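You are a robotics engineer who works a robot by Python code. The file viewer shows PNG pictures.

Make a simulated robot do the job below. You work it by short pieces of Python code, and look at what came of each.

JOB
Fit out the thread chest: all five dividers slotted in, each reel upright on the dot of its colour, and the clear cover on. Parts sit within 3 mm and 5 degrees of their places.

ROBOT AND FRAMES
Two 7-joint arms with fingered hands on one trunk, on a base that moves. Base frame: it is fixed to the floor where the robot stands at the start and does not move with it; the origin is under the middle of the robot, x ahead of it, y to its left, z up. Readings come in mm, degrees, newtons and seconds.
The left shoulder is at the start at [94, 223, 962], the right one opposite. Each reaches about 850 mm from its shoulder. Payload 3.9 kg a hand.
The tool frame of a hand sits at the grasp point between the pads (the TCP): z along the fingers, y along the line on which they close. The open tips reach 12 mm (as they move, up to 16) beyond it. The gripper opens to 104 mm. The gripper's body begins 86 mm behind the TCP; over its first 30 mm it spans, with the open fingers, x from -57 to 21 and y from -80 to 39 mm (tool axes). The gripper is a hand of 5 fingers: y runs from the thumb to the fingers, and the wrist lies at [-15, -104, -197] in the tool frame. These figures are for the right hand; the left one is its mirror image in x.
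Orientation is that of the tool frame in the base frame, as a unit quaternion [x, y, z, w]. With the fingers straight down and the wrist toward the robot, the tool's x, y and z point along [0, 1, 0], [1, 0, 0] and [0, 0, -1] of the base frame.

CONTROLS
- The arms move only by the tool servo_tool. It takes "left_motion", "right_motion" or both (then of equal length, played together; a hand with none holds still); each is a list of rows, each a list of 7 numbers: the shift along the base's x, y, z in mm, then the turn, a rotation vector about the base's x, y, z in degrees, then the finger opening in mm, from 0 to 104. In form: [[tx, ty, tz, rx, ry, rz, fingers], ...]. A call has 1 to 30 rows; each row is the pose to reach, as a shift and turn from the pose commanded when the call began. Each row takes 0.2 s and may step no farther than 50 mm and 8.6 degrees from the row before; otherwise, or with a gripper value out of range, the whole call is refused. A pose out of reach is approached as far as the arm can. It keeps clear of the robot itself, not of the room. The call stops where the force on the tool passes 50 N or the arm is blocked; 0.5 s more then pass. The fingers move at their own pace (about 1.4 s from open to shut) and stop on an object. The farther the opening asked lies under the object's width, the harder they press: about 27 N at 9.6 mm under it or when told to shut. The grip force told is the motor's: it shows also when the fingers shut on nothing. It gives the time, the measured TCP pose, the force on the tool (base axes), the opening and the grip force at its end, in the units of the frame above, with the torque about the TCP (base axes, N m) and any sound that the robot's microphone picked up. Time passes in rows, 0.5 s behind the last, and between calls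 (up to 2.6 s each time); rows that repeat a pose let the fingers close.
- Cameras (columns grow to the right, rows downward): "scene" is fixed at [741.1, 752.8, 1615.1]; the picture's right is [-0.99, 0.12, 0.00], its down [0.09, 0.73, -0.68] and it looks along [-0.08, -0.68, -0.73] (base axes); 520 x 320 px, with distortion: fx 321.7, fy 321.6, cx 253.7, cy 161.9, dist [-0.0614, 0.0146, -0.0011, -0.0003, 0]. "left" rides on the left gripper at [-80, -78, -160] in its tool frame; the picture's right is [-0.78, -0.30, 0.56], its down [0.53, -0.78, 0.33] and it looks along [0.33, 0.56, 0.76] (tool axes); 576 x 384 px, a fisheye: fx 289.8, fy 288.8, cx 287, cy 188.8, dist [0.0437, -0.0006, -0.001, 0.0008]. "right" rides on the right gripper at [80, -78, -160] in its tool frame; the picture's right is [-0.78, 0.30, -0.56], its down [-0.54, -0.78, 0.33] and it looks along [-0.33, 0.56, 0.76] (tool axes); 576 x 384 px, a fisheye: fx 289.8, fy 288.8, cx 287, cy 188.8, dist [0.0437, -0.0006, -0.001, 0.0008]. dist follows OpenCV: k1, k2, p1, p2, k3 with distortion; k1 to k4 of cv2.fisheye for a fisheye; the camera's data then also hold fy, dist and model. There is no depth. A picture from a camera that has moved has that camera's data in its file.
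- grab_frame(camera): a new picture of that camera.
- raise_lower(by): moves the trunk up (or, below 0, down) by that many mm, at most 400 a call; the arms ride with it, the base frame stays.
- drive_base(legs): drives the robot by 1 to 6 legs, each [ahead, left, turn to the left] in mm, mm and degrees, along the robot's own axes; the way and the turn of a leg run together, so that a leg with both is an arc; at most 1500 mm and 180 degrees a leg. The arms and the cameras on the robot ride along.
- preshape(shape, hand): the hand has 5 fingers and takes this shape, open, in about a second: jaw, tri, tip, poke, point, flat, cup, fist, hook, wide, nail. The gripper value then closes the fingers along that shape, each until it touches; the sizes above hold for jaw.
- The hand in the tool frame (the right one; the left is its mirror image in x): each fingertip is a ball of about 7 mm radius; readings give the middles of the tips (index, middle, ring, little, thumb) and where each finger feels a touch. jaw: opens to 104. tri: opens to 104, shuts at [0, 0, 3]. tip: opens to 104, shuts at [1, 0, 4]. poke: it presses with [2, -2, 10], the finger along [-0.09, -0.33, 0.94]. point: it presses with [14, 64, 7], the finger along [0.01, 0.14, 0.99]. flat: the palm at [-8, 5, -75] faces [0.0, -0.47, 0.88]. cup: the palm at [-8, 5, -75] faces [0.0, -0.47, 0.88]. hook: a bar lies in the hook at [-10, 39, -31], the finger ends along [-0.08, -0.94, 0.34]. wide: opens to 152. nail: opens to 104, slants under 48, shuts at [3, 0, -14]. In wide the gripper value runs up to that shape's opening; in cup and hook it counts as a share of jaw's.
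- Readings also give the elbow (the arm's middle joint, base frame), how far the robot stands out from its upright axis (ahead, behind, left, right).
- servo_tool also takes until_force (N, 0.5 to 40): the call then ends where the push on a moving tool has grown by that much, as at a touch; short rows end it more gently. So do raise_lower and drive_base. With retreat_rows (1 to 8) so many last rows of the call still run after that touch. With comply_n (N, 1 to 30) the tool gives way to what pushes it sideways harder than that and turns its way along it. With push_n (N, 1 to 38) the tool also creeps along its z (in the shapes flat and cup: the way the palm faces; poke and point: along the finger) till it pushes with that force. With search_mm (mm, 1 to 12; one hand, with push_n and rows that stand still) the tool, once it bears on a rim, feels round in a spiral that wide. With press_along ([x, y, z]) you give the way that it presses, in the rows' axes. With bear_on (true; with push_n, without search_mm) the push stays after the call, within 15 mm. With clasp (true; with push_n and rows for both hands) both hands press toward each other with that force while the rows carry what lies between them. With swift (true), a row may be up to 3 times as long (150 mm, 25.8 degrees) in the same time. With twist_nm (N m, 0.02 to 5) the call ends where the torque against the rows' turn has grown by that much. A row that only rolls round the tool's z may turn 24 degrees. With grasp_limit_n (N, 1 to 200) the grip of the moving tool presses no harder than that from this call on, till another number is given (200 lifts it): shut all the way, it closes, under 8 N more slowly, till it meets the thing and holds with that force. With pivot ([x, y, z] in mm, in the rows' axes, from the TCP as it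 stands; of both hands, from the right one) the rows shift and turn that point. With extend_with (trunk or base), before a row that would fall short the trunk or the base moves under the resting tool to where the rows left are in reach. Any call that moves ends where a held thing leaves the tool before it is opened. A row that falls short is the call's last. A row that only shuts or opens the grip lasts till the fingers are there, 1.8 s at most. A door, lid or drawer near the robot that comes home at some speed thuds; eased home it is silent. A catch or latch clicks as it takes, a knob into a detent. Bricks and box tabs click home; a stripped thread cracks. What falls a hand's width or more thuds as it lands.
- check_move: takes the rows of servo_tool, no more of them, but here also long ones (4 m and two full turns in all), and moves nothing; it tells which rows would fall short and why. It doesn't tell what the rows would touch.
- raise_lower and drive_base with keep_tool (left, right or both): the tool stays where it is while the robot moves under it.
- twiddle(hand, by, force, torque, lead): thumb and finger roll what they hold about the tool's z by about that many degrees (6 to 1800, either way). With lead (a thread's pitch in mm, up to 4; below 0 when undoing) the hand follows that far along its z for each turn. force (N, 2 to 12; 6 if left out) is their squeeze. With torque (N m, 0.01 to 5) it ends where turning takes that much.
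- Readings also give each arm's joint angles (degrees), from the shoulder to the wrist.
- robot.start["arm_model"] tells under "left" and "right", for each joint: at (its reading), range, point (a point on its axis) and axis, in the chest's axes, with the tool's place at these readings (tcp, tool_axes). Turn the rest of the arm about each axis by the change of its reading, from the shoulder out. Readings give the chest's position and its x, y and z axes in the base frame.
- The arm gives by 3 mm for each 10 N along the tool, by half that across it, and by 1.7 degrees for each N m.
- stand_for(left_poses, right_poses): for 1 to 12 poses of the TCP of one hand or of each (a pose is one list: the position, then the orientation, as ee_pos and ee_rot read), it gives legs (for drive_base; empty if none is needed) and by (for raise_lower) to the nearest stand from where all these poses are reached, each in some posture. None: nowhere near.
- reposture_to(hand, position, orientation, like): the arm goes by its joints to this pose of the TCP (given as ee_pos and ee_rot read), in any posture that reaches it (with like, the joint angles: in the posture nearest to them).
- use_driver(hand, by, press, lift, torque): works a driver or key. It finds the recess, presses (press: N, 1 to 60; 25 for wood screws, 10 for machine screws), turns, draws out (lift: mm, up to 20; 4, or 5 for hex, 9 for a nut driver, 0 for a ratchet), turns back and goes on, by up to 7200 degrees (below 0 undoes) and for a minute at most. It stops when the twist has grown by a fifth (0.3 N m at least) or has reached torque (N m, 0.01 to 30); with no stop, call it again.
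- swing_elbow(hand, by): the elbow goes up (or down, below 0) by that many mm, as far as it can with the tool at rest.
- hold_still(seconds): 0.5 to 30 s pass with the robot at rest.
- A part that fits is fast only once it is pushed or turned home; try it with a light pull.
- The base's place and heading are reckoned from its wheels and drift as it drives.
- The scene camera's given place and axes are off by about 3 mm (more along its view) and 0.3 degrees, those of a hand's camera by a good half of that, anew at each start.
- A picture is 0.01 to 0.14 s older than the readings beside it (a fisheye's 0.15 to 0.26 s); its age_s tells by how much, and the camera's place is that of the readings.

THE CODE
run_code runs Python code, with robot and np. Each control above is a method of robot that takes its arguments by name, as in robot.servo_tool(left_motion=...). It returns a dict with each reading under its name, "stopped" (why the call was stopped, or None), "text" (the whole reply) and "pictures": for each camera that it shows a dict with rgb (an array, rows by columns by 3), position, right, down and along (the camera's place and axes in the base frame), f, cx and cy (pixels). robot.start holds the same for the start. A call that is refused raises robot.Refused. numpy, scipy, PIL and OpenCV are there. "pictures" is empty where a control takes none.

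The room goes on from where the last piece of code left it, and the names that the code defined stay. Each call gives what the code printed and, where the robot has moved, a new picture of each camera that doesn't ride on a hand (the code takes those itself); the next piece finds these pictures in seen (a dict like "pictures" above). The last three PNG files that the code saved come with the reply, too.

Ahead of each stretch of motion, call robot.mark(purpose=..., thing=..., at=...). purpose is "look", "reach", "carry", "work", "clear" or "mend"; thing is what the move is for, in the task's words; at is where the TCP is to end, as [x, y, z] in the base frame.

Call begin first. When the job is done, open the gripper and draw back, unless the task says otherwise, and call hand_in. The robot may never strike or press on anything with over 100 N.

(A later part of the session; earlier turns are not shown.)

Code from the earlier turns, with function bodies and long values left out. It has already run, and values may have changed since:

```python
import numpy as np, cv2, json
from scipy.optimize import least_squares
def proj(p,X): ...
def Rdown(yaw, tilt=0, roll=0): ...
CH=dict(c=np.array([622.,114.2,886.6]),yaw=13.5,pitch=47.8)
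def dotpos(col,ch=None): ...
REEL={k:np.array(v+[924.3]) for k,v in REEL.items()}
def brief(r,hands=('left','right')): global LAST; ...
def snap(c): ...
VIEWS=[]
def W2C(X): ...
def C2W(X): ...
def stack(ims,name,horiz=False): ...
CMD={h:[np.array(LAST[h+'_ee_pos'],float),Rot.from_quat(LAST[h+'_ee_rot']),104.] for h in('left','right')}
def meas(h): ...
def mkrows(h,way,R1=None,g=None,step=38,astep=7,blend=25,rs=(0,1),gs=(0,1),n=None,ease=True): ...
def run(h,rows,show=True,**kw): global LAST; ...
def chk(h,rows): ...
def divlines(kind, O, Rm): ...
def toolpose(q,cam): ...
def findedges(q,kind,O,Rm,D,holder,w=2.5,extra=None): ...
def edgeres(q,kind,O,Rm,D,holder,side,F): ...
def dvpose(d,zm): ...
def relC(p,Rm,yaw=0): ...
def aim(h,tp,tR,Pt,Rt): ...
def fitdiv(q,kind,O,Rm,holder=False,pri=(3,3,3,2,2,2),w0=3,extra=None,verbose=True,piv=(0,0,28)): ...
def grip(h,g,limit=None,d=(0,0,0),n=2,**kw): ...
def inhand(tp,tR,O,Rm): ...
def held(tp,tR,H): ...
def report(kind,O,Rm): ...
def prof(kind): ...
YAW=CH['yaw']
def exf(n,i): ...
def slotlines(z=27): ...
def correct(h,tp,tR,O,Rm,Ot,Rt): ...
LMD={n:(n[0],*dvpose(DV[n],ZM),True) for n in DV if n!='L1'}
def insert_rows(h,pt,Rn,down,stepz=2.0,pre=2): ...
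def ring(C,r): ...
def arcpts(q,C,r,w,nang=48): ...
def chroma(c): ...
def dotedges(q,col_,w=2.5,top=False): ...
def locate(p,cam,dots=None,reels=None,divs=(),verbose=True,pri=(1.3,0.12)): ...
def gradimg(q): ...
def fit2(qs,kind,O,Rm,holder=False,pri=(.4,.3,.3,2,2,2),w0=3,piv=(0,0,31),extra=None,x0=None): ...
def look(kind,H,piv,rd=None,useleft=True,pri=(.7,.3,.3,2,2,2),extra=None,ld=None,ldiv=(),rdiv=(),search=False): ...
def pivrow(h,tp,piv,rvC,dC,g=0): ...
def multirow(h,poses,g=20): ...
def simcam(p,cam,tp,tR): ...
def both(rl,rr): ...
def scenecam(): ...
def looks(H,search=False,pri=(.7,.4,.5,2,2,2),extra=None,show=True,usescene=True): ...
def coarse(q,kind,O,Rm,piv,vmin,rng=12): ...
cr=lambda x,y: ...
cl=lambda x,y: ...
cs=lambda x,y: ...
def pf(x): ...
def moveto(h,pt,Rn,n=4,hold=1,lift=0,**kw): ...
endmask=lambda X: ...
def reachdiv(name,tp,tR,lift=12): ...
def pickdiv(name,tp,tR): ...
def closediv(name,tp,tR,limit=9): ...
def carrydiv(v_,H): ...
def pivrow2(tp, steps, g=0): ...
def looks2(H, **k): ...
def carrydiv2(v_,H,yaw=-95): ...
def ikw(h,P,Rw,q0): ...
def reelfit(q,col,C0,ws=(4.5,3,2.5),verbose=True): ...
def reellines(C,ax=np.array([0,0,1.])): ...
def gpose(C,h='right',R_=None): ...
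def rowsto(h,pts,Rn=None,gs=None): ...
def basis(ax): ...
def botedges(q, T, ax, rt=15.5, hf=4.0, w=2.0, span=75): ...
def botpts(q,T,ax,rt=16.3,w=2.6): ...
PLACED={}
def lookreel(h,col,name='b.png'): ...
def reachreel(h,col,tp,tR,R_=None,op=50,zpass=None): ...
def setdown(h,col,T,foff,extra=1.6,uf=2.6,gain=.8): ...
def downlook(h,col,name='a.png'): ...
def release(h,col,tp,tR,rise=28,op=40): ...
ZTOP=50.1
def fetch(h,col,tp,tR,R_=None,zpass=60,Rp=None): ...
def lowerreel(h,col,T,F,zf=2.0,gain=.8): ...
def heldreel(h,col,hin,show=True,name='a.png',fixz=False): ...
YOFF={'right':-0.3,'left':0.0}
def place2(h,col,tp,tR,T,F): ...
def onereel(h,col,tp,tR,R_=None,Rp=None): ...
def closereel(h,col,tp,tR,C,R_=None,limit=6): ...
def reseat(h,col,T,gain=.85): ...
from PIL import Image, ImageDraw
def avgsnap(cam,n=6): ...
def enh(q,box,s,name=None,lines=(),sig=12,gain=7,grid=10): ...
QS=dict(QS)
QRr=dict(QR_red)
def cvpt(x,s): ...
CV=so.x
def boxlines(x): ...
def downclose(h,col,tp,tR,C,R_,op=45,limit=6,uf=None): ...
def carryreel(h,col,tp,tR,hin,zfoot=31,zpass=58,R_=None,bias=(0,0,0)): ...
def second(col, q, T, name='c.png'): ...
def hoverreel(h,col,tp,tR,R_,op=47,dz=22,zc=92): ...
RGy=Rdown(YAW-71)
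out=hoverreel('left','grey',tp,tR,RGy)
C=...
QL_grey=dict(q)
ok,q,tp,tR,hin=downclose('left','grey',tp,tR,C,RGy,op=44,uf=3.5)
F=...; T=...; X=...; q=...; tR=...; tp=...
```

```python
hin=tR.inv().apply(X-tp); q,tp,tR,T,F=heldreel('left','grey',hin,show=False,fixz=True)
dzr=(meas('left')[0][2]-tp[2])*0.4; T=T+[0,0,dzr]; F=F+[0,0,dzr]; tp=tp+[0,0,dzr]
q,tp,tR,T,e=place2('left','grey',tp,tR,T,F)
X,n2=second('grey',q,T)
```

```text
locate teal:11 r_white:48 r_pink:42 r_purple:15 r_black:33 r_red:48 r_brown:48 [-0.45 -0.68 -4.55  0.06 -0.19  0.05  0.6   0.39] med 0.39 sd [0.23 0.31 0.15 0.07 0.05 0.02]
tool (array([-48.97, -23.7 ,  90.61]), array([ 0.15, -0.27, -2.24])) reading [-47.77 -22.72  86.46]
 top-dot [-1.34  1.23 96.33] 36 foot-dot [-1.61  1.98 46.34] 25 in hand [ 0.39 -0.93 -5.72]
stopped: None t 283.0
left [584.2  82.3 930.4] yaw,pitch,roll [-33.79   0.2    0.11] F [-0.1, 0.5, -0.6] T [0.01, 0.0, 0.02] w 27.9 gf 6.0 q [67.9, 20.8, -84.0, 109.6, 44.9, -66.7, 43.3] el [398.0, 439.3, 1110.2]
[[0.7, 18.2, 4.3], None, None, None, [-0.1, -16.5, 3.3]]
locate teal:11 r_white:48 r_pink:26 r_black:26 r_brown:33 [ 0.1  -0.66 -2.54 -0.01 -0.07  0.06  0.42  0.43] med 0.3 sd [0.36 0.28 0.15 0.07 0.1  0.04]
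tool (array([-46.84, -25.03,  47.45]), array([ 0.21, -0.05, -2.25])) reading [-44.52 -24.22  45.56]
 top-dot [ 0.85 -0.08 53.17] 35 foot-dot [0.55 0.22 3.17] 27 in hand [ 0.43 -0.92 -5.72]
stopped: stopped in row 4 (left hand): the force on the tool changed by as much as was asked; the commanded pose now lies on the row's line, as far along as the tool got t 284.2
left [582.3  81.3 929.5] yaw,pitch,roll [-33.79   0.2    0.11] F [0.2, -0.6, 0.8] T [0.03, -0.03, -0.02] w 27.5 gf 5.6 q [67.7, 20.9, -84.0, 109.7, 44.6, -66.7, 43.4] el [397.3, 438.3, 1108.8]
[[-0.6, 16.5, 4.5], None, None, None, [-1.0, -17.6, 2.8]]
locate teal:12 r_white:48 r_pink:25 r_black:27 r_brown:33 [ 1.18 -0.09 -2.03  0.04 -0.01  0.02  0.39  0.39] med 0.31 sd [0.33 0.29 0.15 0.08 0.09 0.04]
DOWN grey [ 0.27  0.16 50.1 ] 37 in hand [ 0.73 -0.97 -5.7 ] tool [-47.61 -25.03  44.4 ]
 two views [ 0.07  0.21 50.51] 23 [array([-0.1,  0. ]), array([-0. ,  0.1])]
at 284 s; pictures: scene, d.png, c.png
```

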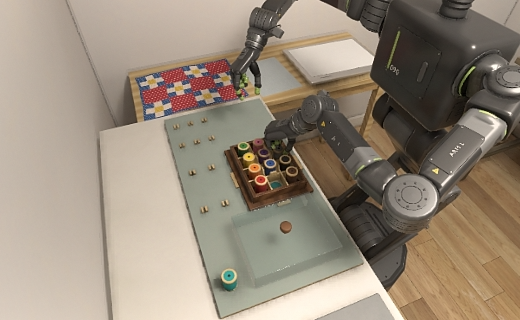

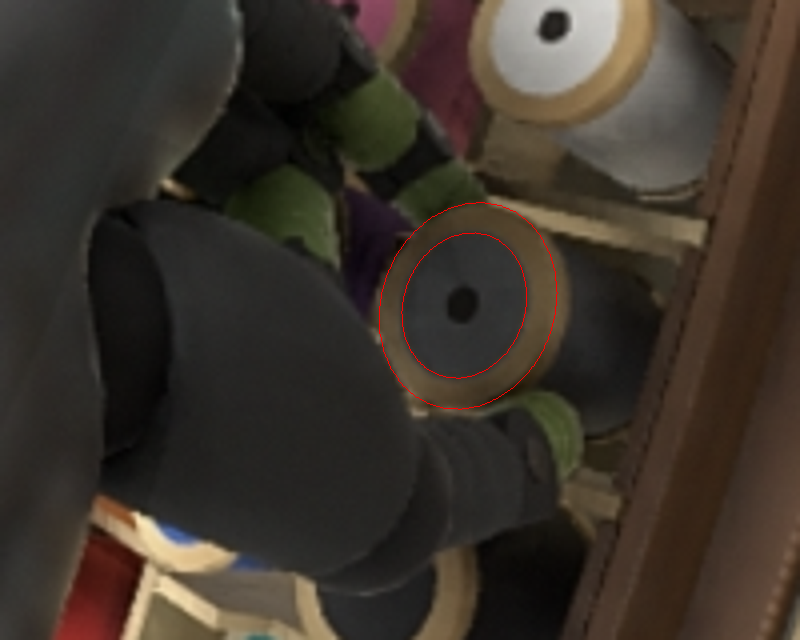

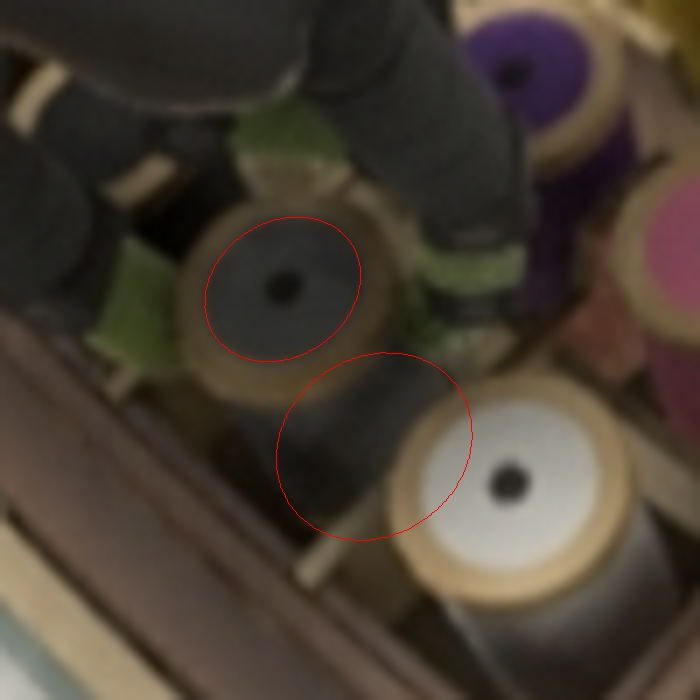

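```python
q,tp,tR,e=release('left','grey',tp,tR,rise=30)
RT=Rdown(YAW-52)
out=hoverreel('left','teal',tp,tR,RT,zc=96)
if out:
    q,tp,tR,C=out
    QL_teal=dict(q); QL_teal['rgb']=avgsnap('left')['rgb']
    enh(QL_teal,(200,40,576,384),3,'a.png',boxlines(CV),gain=3,sig=25)
```

```text
stopped: None t 286.3
left [583.7  81.1 957.4] yaw,pitch,roll [-33.79   0.1    0.05] F [0.0, -0.4, 0.3] T [-0.01, 0.03, -0.03] w 41.4 gf 0.1 q [70.5, 20.4, -81.7, 110.9, 48.1, -69.6, 43.3] el [404.5, 439.0, 1124.4]
locate teal:12 r_white:48 r_pink:24 r_purple:25 r_black:25 r_red:47 r_brown:38 [ 1.56  2.34 -1.17  0.25 -0.23  0.08  0.73  0.39] med 0.41 sd [0.24 0.34 0.17 0.08 0.06 0.03]
tool (array([-46.75, -26.34,  73.83]), array([ 0.08, -0.32, -2.33])) expected [-47.6 -25.   74.4]
PLACED grey [-0.3   0.21 50.1 ] 47
stopped: None t 289.9
left [758.8 454.1 941.7] yaw,pitch,roll [-38.2    0.3   -0.36] F [0.1, 0.6, 0.3] T [0.01, 0.02, 0.01] w 44.3 gf 0.2 q [74.7, 27.5, -65.0, 36.4, 96.3, -64.4, -52.7] el [388.5, 473.2, 1153.8]
16 None [[0.0, 29.7, 3.9], [8.3, -3.9, -46.9], [24.7, -7.0, -54.7], [36.2, -8.6, -61.5], [0.1, -31.4, 2.7]]
locate r_teal:48 [ 0.24 -0.98  0.75  0.02  0.    0.    0.    0.21] med 0.15 sd [0.43 0.53 1.57 0.12 0.11 0.12]
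reel teal n 48 at [212.   295.46  37.87] med 0.04
tool (array([212.15, 296.05,  55.65]), array([ 0.02,  0.48, -6.71])) reel in tool [-0.38  0.47 17.78]
at 290 s; pictures: scene, c.png, b.png, a.png
```

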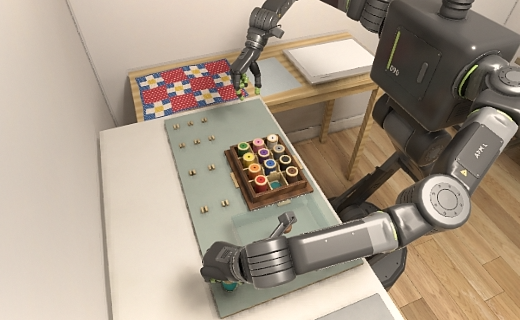

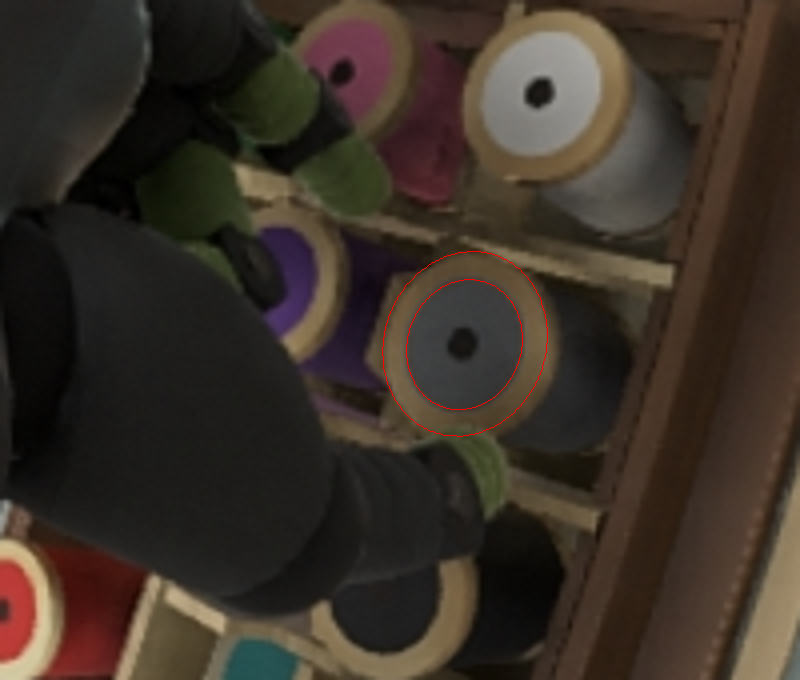

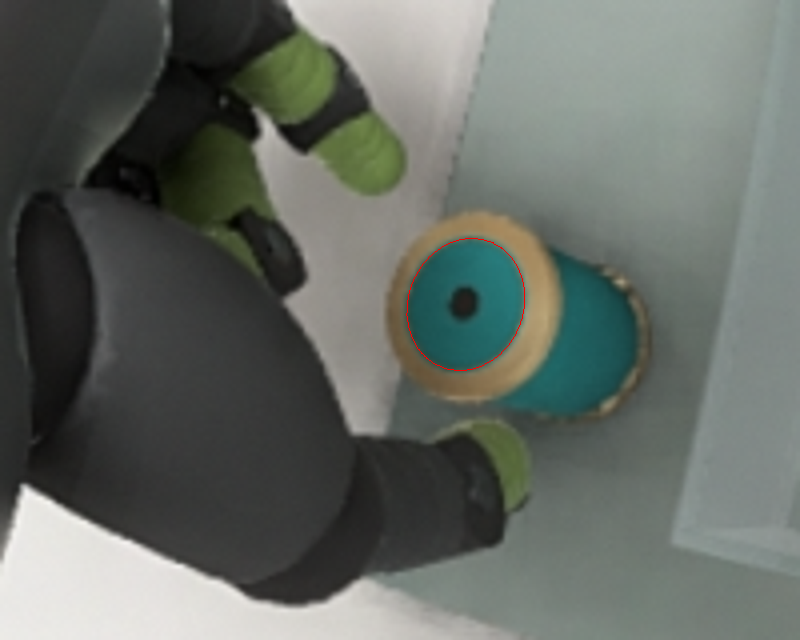

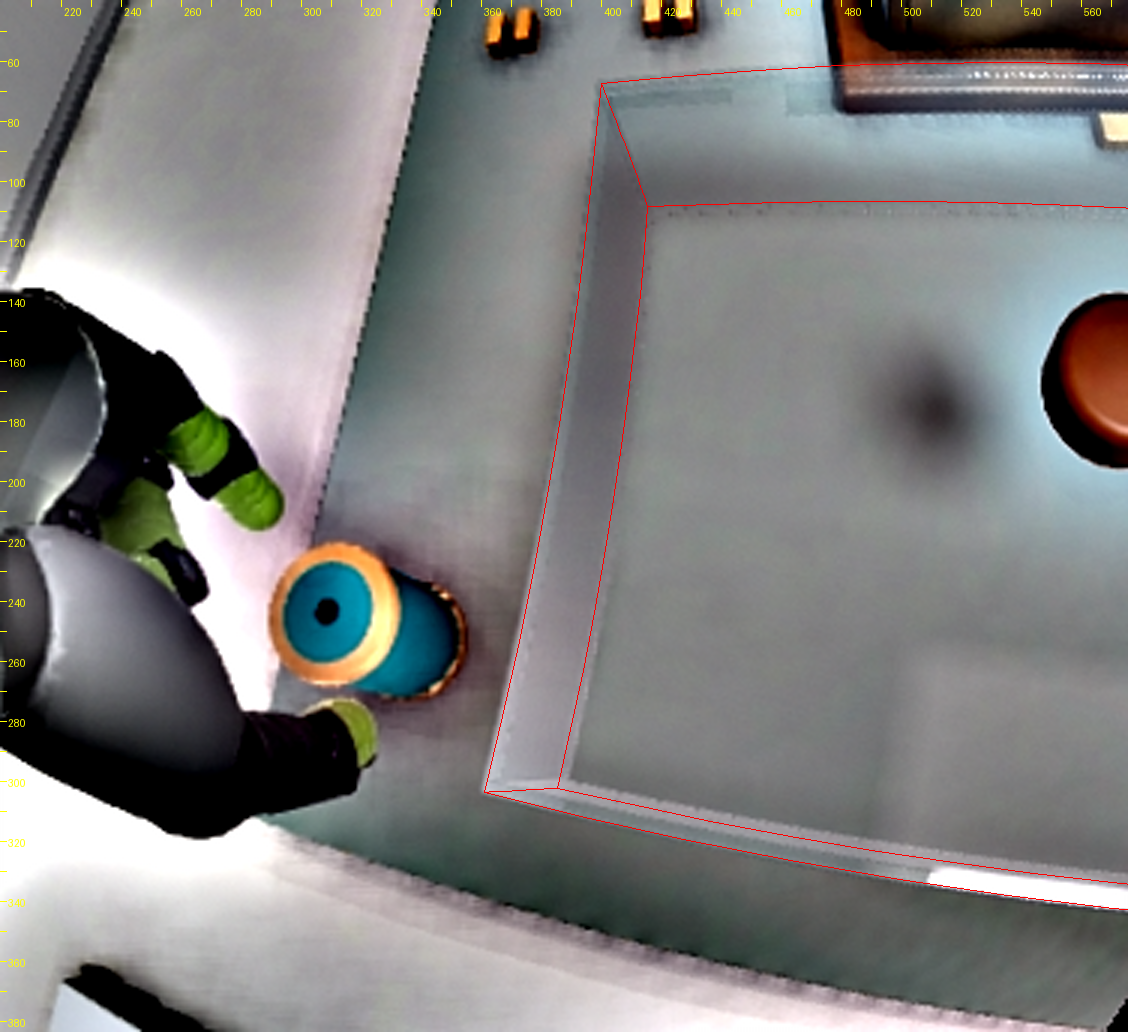

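```python
ok,q,tp,tR,hin=downclose('left','teal',tp,tR,C,RT,op=44)
print(ok)
if ok:
    r=carryreel('left','teal',tp,tR,hin,zfoot=42,zpass=64,R_=Rdown(YAW-42))
    if r:
        q,tp,tR,T,F=heldreel('left','teal',hin); X,n2=second('teal',q,T)
```

```text
move [  0.7  -1.  -21.6]
stopped: None t 292.3
left [761.  453.4 918. ] yaw,pitch,roll [-38.66   0.     0.  ] F [0.4, -0.3, 0.1] T [0.02, -0.02, -0.01] w 28.8 gf 5.9 q [73.0, 25.8, -64.0, 33.2, 96.5, -63.0, -56.2] el [392.1, 465.9, 1142.6]
[[0.5, 17.6, 3.5], None, None, None, [0.0, -16.5, 3.5]] [[0.0, 22.0, 3.7], [8.2, -4.2, -52.0], [25.3, -7.2, -59.5], [35.3, -8.0, -65.7], [0.5, -21.9, 3.2]]
locate  [0. 0. 0. 0. 0. 0. 0. 0.] med None sd [1.3  1.3  1.3  0.12 0.12 0.12]
tool (array([214.85, 292.74,  34.49]), array([-0.06,  0.04, -7.18])) reading [213.84 295.5   33.16] in hand [ 0.37 -0.79 -3.38] 48
True
stopped: None t 295.6
left [603.9 189.3 974.3] yaw,pitch,roll [-28.51  -0.02   0.26] F [-0.9, -1.1, -0.1] T [0.01, 0.02, 0.0] w 29.3 gf 6.3 q [72.7, 36.1, -79.4, 112.9, 55.4, -64.7, 36.4] el [355.8, 507.7, 1149.0]
15 [[0.4, 18.0, 4.1], None, None, None, [-1.0, -17.1, 3.4]]
locate r_green:48 r_white:48 r_pink:48 r_yellow:48 r_purple:48 r_orange:48 r_blue:48 r_black:48 r_red:15 r_brown:48 r_grey:48 [ 2.59 -0.11 -3.22 -0.01 -0.22  0.07  0.    0.36] med 0.35 sd [0.21 0.19 0.11 0.04 0.05 0.02]
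 ymid -0.85 y -0.59 dz -0.4
tool (array([-3.61, 74.21, 91.04]), array([ 0.21, -0.48,  3.05])) reading [-0.45 75.25 89.46]
 top-dot [-3.98  2.98 94.82] 48 foot-dot [-3.71  3.44 44.82] 29 in hand [ 0.36 -0.78 -3.78]
 two views [-3.89  3.01 94.98] 43 [array([-0.3, -0.1]), array([-0.1,  0.1])]
at 296 s; pictures: scene, b.png, a.png, c.png
```

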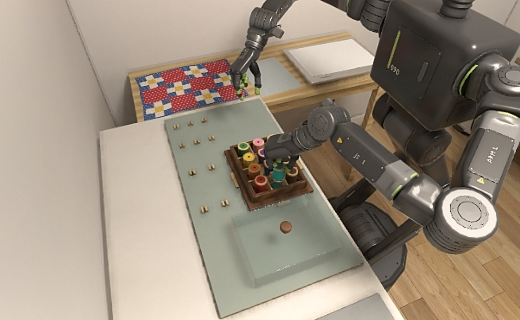

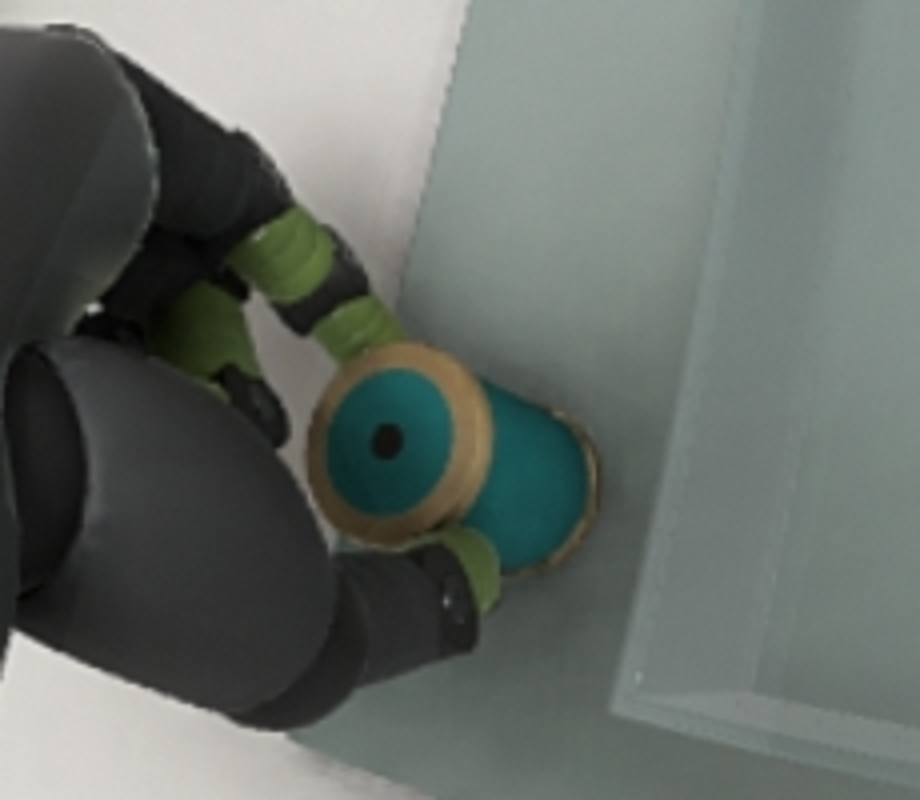

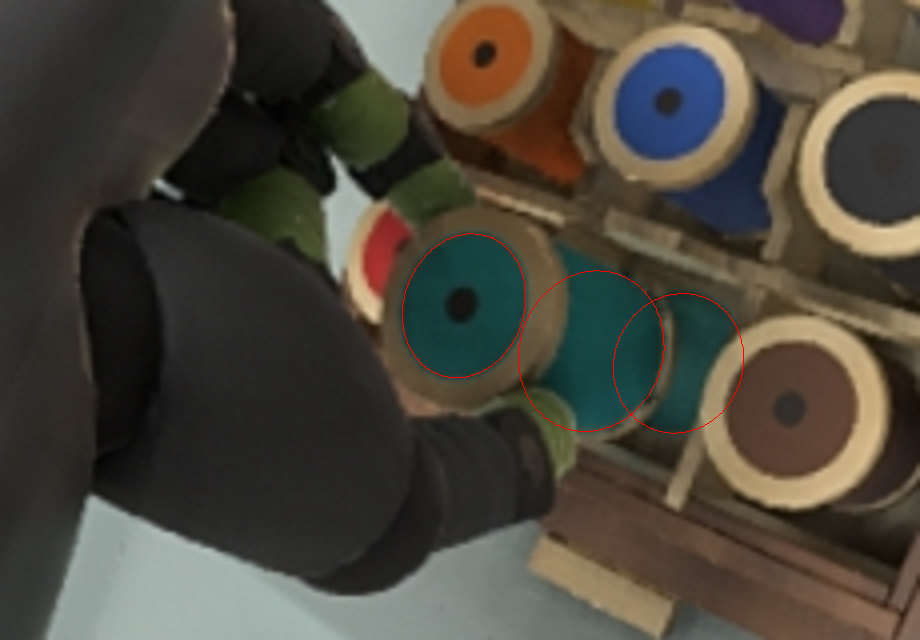

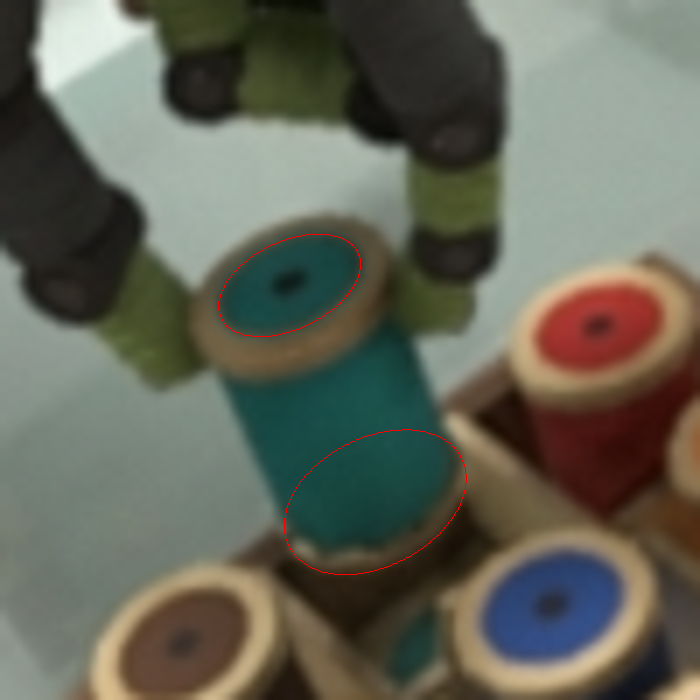

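```python
q,tp,tR,T,e=place2('left','teal',tp,tR,T,F)
X,n2=second('teal',q,T)
```

```text
stopped: None t 297.3
left [606.8 186.2 930.9] yaw,pitch,roll [-28.51  -0.02   0.26] F [1.4, -0.7, 0.4] T [0.04, 0.03, 0.0] w 29.0 gf 6.0 q [68.0, 34.9, -81.3, 109.9, 50.1, -60.9, 36.2] el [352.1, 499.5, 1126.2]
[[1.4, 18.2, 3.4], None, None, None, [-0.1, -17.5, 3.2]]
locate r_green:48 r_white:48 r_pink:48 r_yellow:48 r_purple:48 r_orange:37 r_blue:48 r_black:48 r_brown:48 r_grey:48 [ 1.62 -0.52 -2.14  0.08 -0.14  0.1   0.    0.36] med 0.33 sd [0.15 0.16 0.12 0.04 0.04 0.02]
tool (array([ 0.07, 70.5 , 46.71]), array([ 0.21, -0.38,  3.  ])) reading [ 1.65 71.56 46.06]
 top-dot [ 0.08 -0.45 50.49] 48 foot-dot [0.66 0.1  0.49] 10 in hand [ 0.81 -0.7  -3.77]
stopped: stopped in row 4 (left hand): the force on the tool changed by as much as was asked; the commanded pose now lies on the row's line, as far along as the tool got t 298.7
left [607.3 188.2 930.9] yaw,pitch,roll [-28.51  -0.12   0.2 ] F [-1.0, -0.5, 1.9] T [-0.02, -0.02, 0.02] w 29.6 gf 5.9 q [67.9, 35.0, -81.3, 109.8, 50.1, -60.7, 36.0] el [350.1, 499.2, 1126.1]
[[1.1, 18.0, 3.7], None, None, None, [-0.3, -17.3, 3.4]]
locate r_green:48 r_white:48 r_pink:48 r_yellow:48 r_purple:48 r_orange:39 r_blue:48 r_black:48 r_brown:48 r_grey:48 [ 2.27 -0.52 -3.17  0.04 -0.21  0.02  0.    0.36] med 0.33 sd [0.15 0.15 0.12 0.04 0.04 0.02]
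DOWN teal [ 0.57  0.24 50.1 ] 48 in hand [ 0.87 -0.89 -4.12] tool [ 0.69 71.01 45.98]
 two views [ 0.65  0.26 50.12] 48 [array([-0.1, -0. ]), array([-0. ,  0.1])]
at 299 s; pictures: scene, d.png, c.png
```

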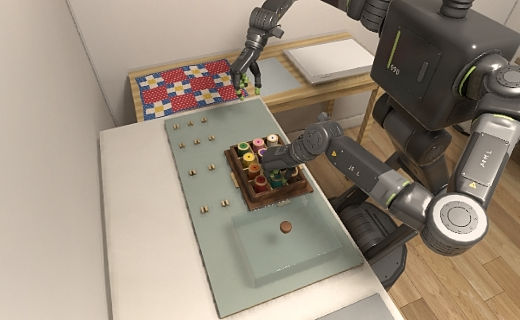

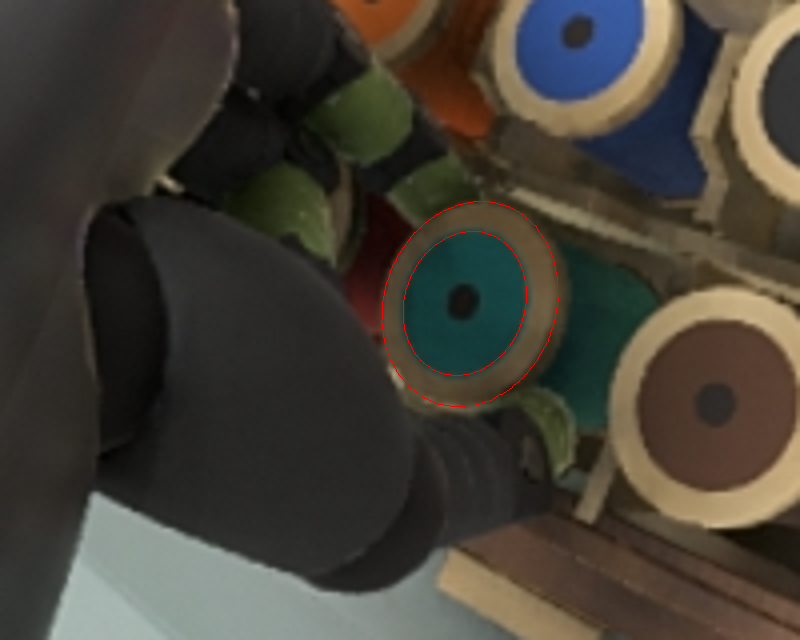

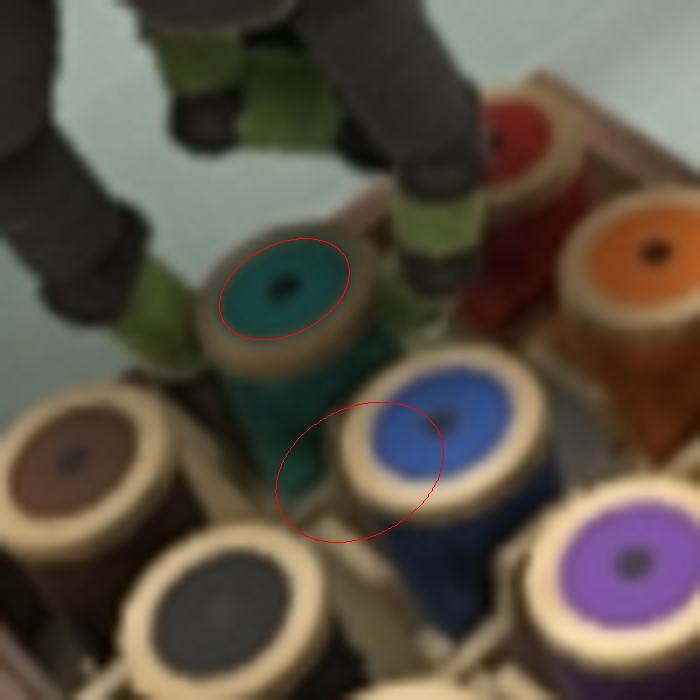

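```python
q,tp,tR,e=release('left','teal',tp,tR,rise=36)
QL_end=dict(q); QL_end['rgb']=avgsnap('left')['rgb']
QP=locate(snap('right'),'right'); QPa=dict(QP); QPa['rgb']=avgsnap('right')['rgb']
for c in PLACED:
    a,n1=reelfit(q,c,REEL[c],verbose=False); b,n2=reelfit(QP,c,REEL[c],verbose=False)
    print(c,PLACED[c][:2].round(1),(W2C(a)-W2C(dotpos(c)))[:2].round(1),n1,(W2C(b)-W2C(dotpos(c)))[:2].round(1),n2)
def rectl(a,b,z): return [C2W([a*s,b*t,z]) for s,t in((1,1),(1,-1),(-1,-1),(-1,1),(1,1))]
L=[rectl(81.5,105.5,27),rectl(81.5,105.5,0),rectl(97,120,0)]
dv=sum([divlines(LMD[k][0],LMD[k][1],LMD[k][2]) for k in('Q1','Q2','Q3','P1','P2')],[])
enh(QPa,(0,60,260,310),5,'a.png',L+[ring(dotpos(c)+[0,0,ZTOP],12.1) for c in PLACED],gain=1.3,sig=60)
enh(QPa,(10,10,90,80),12,'b.png',gain=1.5,sig=40)
enh(QL_end,(200,0,520,384),3,'c.png',L+boxlines(CV),gain=1.5,sig=40)
```

```text
stopped: None t 300.8
left [607.3 185.7 965.4] yaw,pitch,roll [-28.51  -0.02   0.26] F [-0.4, 1.2, -0.2] T [0.01, 0.0, 0.02] w 41.5 gf 0.1 q [71.2, 35.0, -79.1, 111.5, 54.0, -64.3, 35.9] el [356.5, 503.4, 1139.6]
locate r_green:48 r_white:48 r_pink:48 r_yellow:48 r_purple:48 r_orange:47 r_blue:48 r_black:48 r_red:30 r_brown:48 r_grey:48 [ 2.83  2.47  0.62  0.05 -0.33  0.04 -0.    0.36] med 0.36 sd [0.19 0.19 0.11 0.04 0.05 0.02]
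tool (array([ 0.4 , 70.67, 77.75]), array([ 0.14, -0.59,  3.02])) expected [ 0.7 71.  82. ]
PLACED teal [ 0.57  0.27 50.1 ] 48
locate r_green:48 r_white:48 r_pink:48 r_yellow:48 r_purple:48 r_orange:48 r_blue:48 r_black:48 r_red:34 r_brown:48 r_grey:48 r_teal:48 [-2.59  0.39 -1.02 -0.13  0.12  0.02 -0.    0.16] med 0.49 sd [0.23 0.24 0.27 0.04 0.05 0.02]
green [0.2 0.4] [0.3 0.6] 48 [0.3 0.6] 48
white [-0.4 -1. ] [-0.4 -0.9] 48 [-0.4 -1.2] 48
pink [-0.2  1.1] [-0.5  1.1] 48 [-0.5  1. ] 48
yellow [0.2 1.7] [0.2 1.3] 48 [0.2 1.5] 48
purple [0.3 0.1] [0.3 0.1] 48 [0.4 0.1] 48
orange [ 0.  -0.8] [-0.  -0.5] 46 [-0.1 -0.5] 48
blue [-0.8 -0.7] [-0.8 -0.6] 48 [-0.7 -0.5] 48
black [-0.1 -0.5] [-0.1 -0.6] 48 [-0.1 -0.5] 48
red [-0.7 -1. ] [-0.8 -1. ] 30 [-0.9 -1.1] 33
brown [ 1.  -0.3] [ 1.1 -0.4] 48 [ 1.2 -0.3] 48
grey [-0.3  0.2] [-0.3  0.2] 48 [-0.3  0.1] 48
teal [0.6 0.3] [0.6 0.3] 48 [0.6 0.3] 48
at 301 s; pictures: scene, a.png, b.png, c.png
```

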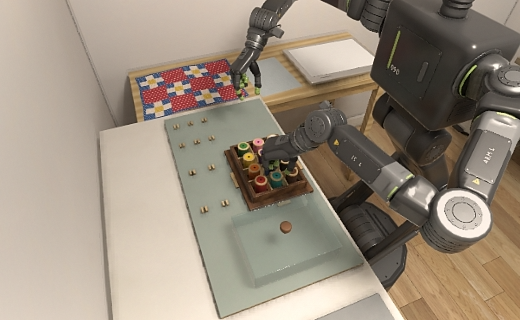

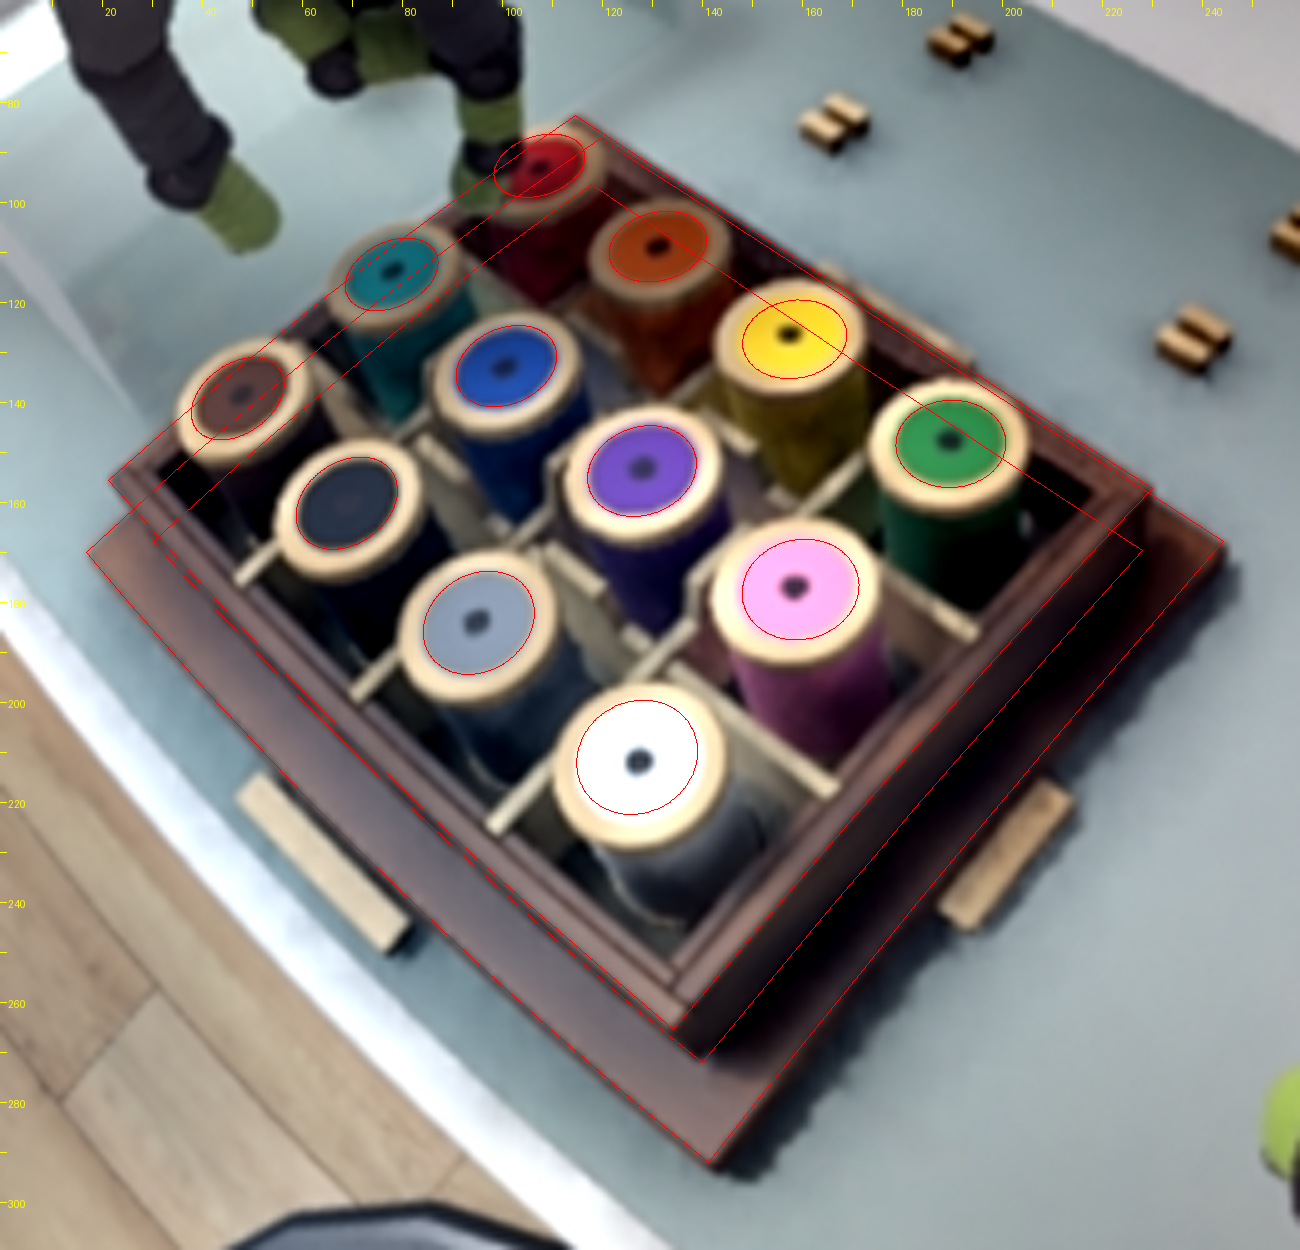

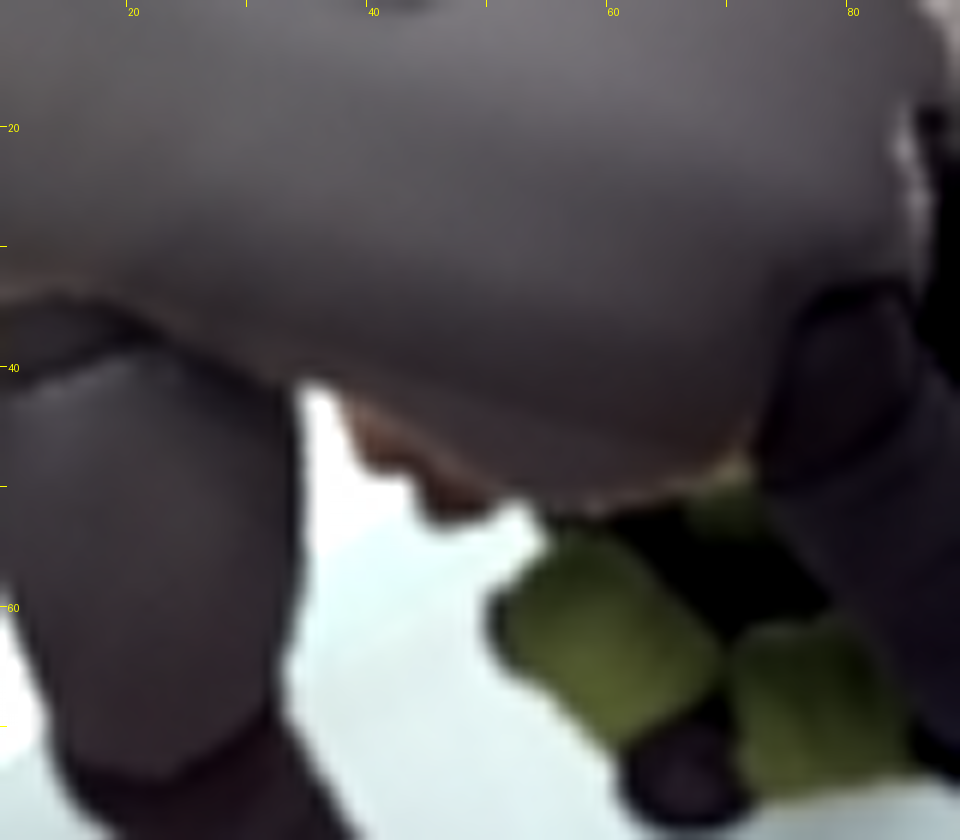

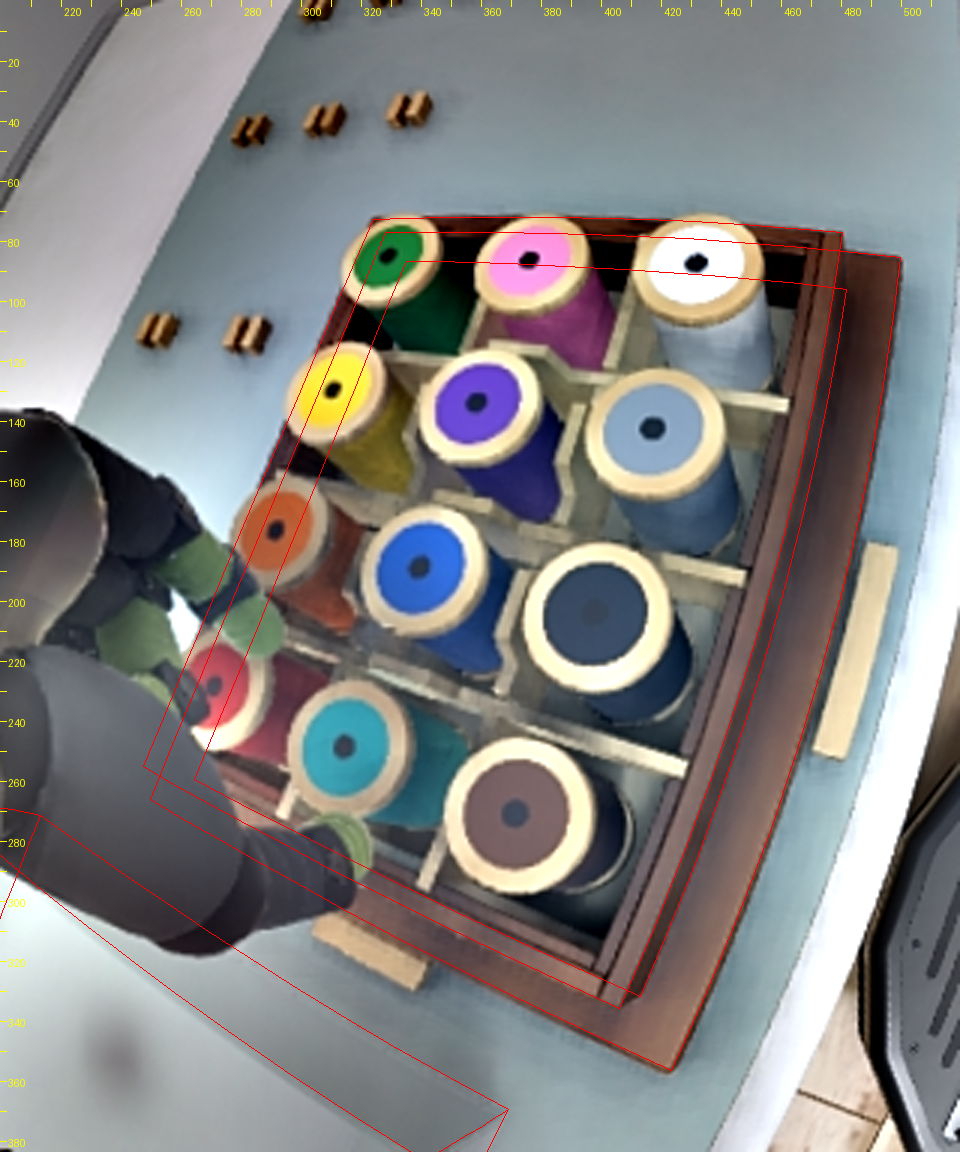

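```python
def knoblines(c,R=17,z1=57.8,z2=69.8,r=8): return [ring(C2W([c[0],c[1],z1]),R),ring(C2W([c[0],c[1],z2]),R),ring(C2W([c[0],c[1],45.8]),r)]
def kb(q,m=30):
    uv=proj(q,C2W([50.6,239.7,62]))[0]; Hh,Wd=q['rgb'].shape[:2]
    return (int(max(0,uv[0]-m)),int(max(0,uv[1]-m)),int(min(Wd,uv[0]+m)),int(min(Hh,uv[1]+m)))
KL=knoblines((50.6,239.7))
ims=[enh(QL_teal,kb(QL_teal,40),7,None,KL,gain=1.5,sig=60),enh(QRr,kb(QRr,40),7,None,KL,gain=1.5,sig=60),enh(QS,kb(QS,12),23,None,KL,gain=1.5,sig=60)]
stack(ims,'a.png',horiz=True)
ims=[]
for i,V in enumerate(VIEWS):
    qq=V['q']; uv=proj(qq,C2W([50.6,239.7,62]))[0]; Hh,Wd=qq['rgb'].shape[:2]; d=np.linalg.norm(qq['position']-C2W([50.6,239.7,62]))
    if 5<uv[0]<Wd-5 and 5<uv[1]<Hh-5 and (C2W([50.6,239.7,62])-qq['position'])@np.array(qq['along'])>0:
        m=int(32*290/d); print(i,uv.round(),d.round(),W2C(qq['position']).round()); ims.append(enh(qq,kb(qq,m),max(2,150//m),None,KL,gain=1.5,sig=60,grid=0))
stack(ims[:6],'b.png',horiz=True)
```

```text
0 [267. 267.] 404.0 [-133.   69.  379.]
2 [285. 227.] 786.0 [264. 593. 731.]
3 [266. 267.] 403.0 [-132.   70.  378.]
5 [285. 227.] 786.0 [264. 593. 731.]
6 [420. 299.] 319.0 [ 32. 197. 378.]
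10 [420. 297.] 320.0 [ 31. 197. 379.]
at 301 s; pictures: a.png, b.png
```

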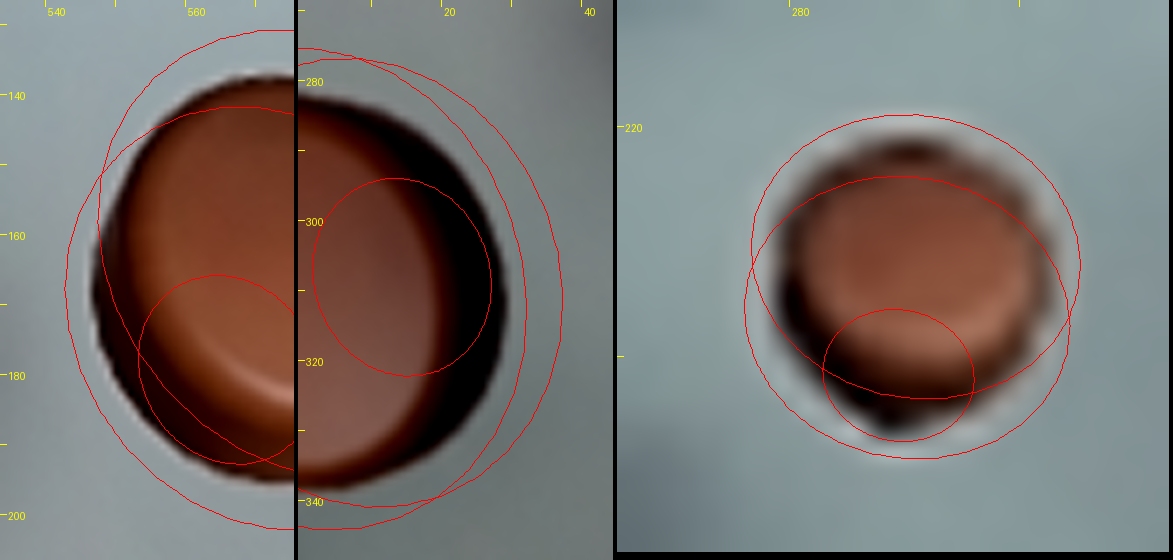

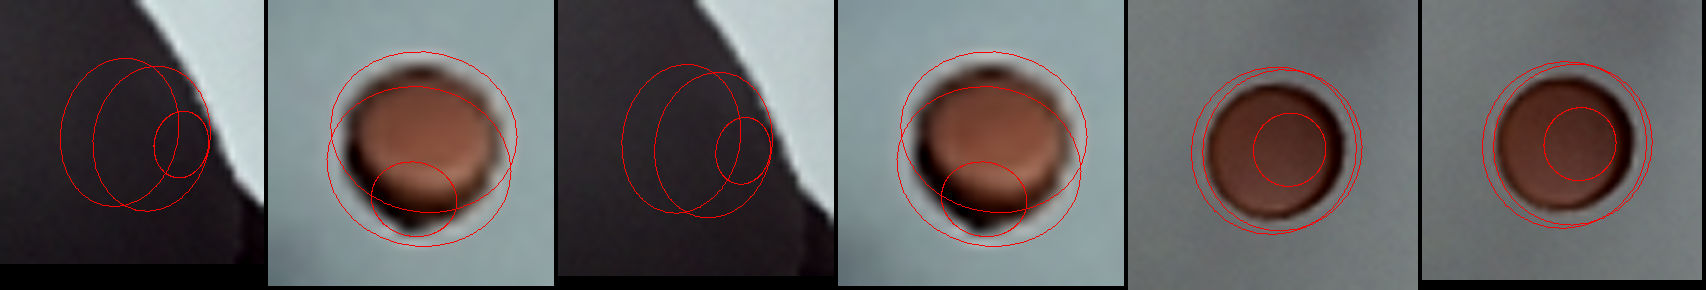

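```python
from scipy.spatial import ConvexHull
old=np.asarray(Image.open('r.png').convert('RGB').resize((576,384),Image.BOX)); QPo=dict(QP); QPo['rgb']=old
def silpts(q,m):
    x0,y0,x1,y1=kb(q,m); im=np.asarray(q['rgb'],np.float32)[y0:y1,x0:x1]
    g=cv2.resize(im[...,1],None,fx=4,fy=4,interpolation=cv2.INTER_CUBIC); bg=np.median(np.r_[g[0],g[-1]]); fg=np.percentile(g,8)
    mk=(g<(bg+fg)/2+8).astype(np.uint8); cs,_=cv2.findContours(mk,cv2.RETR_EXTERNAL,cv2.CHAIN_APPROX_NONE); c=max(cs,key=len)[:,0]
    c=c[(c[:,0]>3)&(c[:,0]<g.shape[1]-4)&(c[:,1]>3)&(c[:,1]<g.shape[0]-4)][::6]
    return (c+.5)/4-.5+[x0,y0]
VV=[(QL_teal,40),(QRr,40),(VIEWS[6]['q'],26),(VIEWS[10]['q'],26),(QS,11)]
SP=[silpts(q_,m) for q_,m in VV]
def kres(x):
    o=[]
    for (q_,m),P in zip(VV,SP):
        uv=proj(q_,np.concatenate([ring(C2W([x[0],x[1],z]),x[2]) for z in x[3:5]])); hq=ConvexHull(uv).equations
        o.append((P@hq[:,:2].T+hq[:,2]).max(1))
    return np.concatenate(o)
so=least_squares(kres,[50.6,239.7,14,58,69],loss='cauchy',f_scale=.5); KN=so.x; print(KN.round(2),np.median(abs(so.fun)))
KL=knoblines(KN[:2],KN[2],KN[3],KN[4],7)
stack([enh(QL_teal,kb(QL_teal,40),7,None,KL,gain=1.5,sig=60),enh(QRr,kb(QRr,40),7,None,KL,gain=1.5,sig=60),enh(QPo,kb(QPo,16),17,None,KL,gain=1.5,sig=60)],'a.png',horiz=True)
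```

```text
[ 51.15 240.07  14.32  59.83  68.49] 0.4663869088566912
at 301 s; pictures: a.png
```

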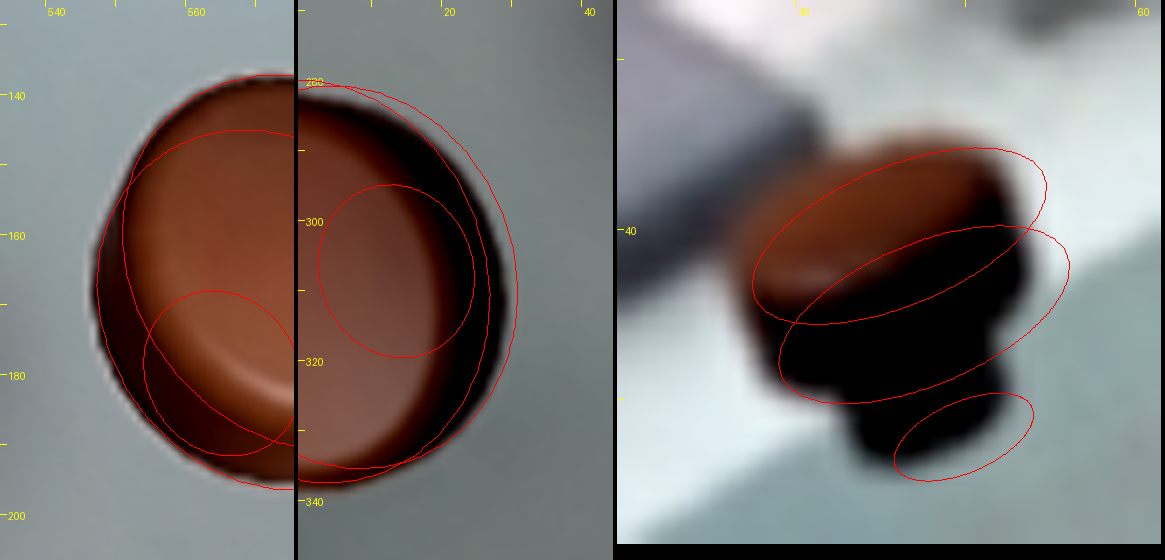

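```python
KC=C2W([50.9,239.9,64.0]); RK=Rdown(YAW+0)
GK=KC+[0,0,3.5]
robot.mark(purpose='reach',thing='clear cover',at=GK.tolist())
r=robot.preshape(shape='tri',hand='left'); brief(r,['left'])
CMD['left']=[tp.copy(),tR,104.]
rows=mkrows('left',[C2W([8,100,112]),GK+[0,0,46],GK+[0,0,22]],RK,48,step=32,blend=22,rs=(0,.8),gs=(0,.7)); rows+=[rows[-1]]
t=chk('left',rows); print(len(rows),t)
if 'every row' in t:
    r=run('left',rows); print(r['left_fingertips'])
    p=avgsnap('left'); q=locate(snap('left'),'left'); tp,tR=toolpose(q,'left'); print(relC(tp,tR),relC(*meas('left')))
    QK=dict(q); QK['rgb']=p['rgb']
    enh(QK,(150,0,576,384),3,'a.png',boxlines(CV)+KL,gain=3,sig=25)
```

```text
stopped: None t 301.7
left [607.2 185.8 965.2] yaw,pitch,roll [-28.51  -0.02   0.26] F [0.4, -0.3, -0.1] T [-0.01, -0.02, -0.01] w 97.9 gf 0.0 q [71.2, 35.0, -79.1, 111.6, 54.1, -64.3, 35.9] el [356.5, 503.4, 1139.6]
11 every row is in reach
stopped: None t 304.4
left [617.5 364.8 973.2] yaw,pitch,roll [13.49  0.16  0.02] F [0.2, 0.1, 0.4] T [0.0, -0.03, 0.02] w 48.0 gf 0.1 q [68.6, 50.6, -73.4, 112.1, 45.1, -75.5, 61.7] el [283.5, 557.2, 1153.5]
[[-9.2, 31.4, 3.7], [9.5, 31.7, 4.0], [24.5, -7.0, -56.8], [35.8, -8.3, -62.3], [0.1, -32.8, 2.1]]
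locate r_orange:35 r_red:48 r_teal:36 [-1.25  0.65 -1.07  0.07 -0.01  0.1   0.    0.42] med 0.14 sd [0.4  0.5  0.44 0.11 0.11 0.1 ]
(array([ 52.9 , 242.37,  90.05]), array([-0.19,  0.1 , -0.01])) (array([ 53.65, 242.76,  88.36]), array([0.02, 0.16, 0.02]))
at 304 s; pictures: scene, a.png
```

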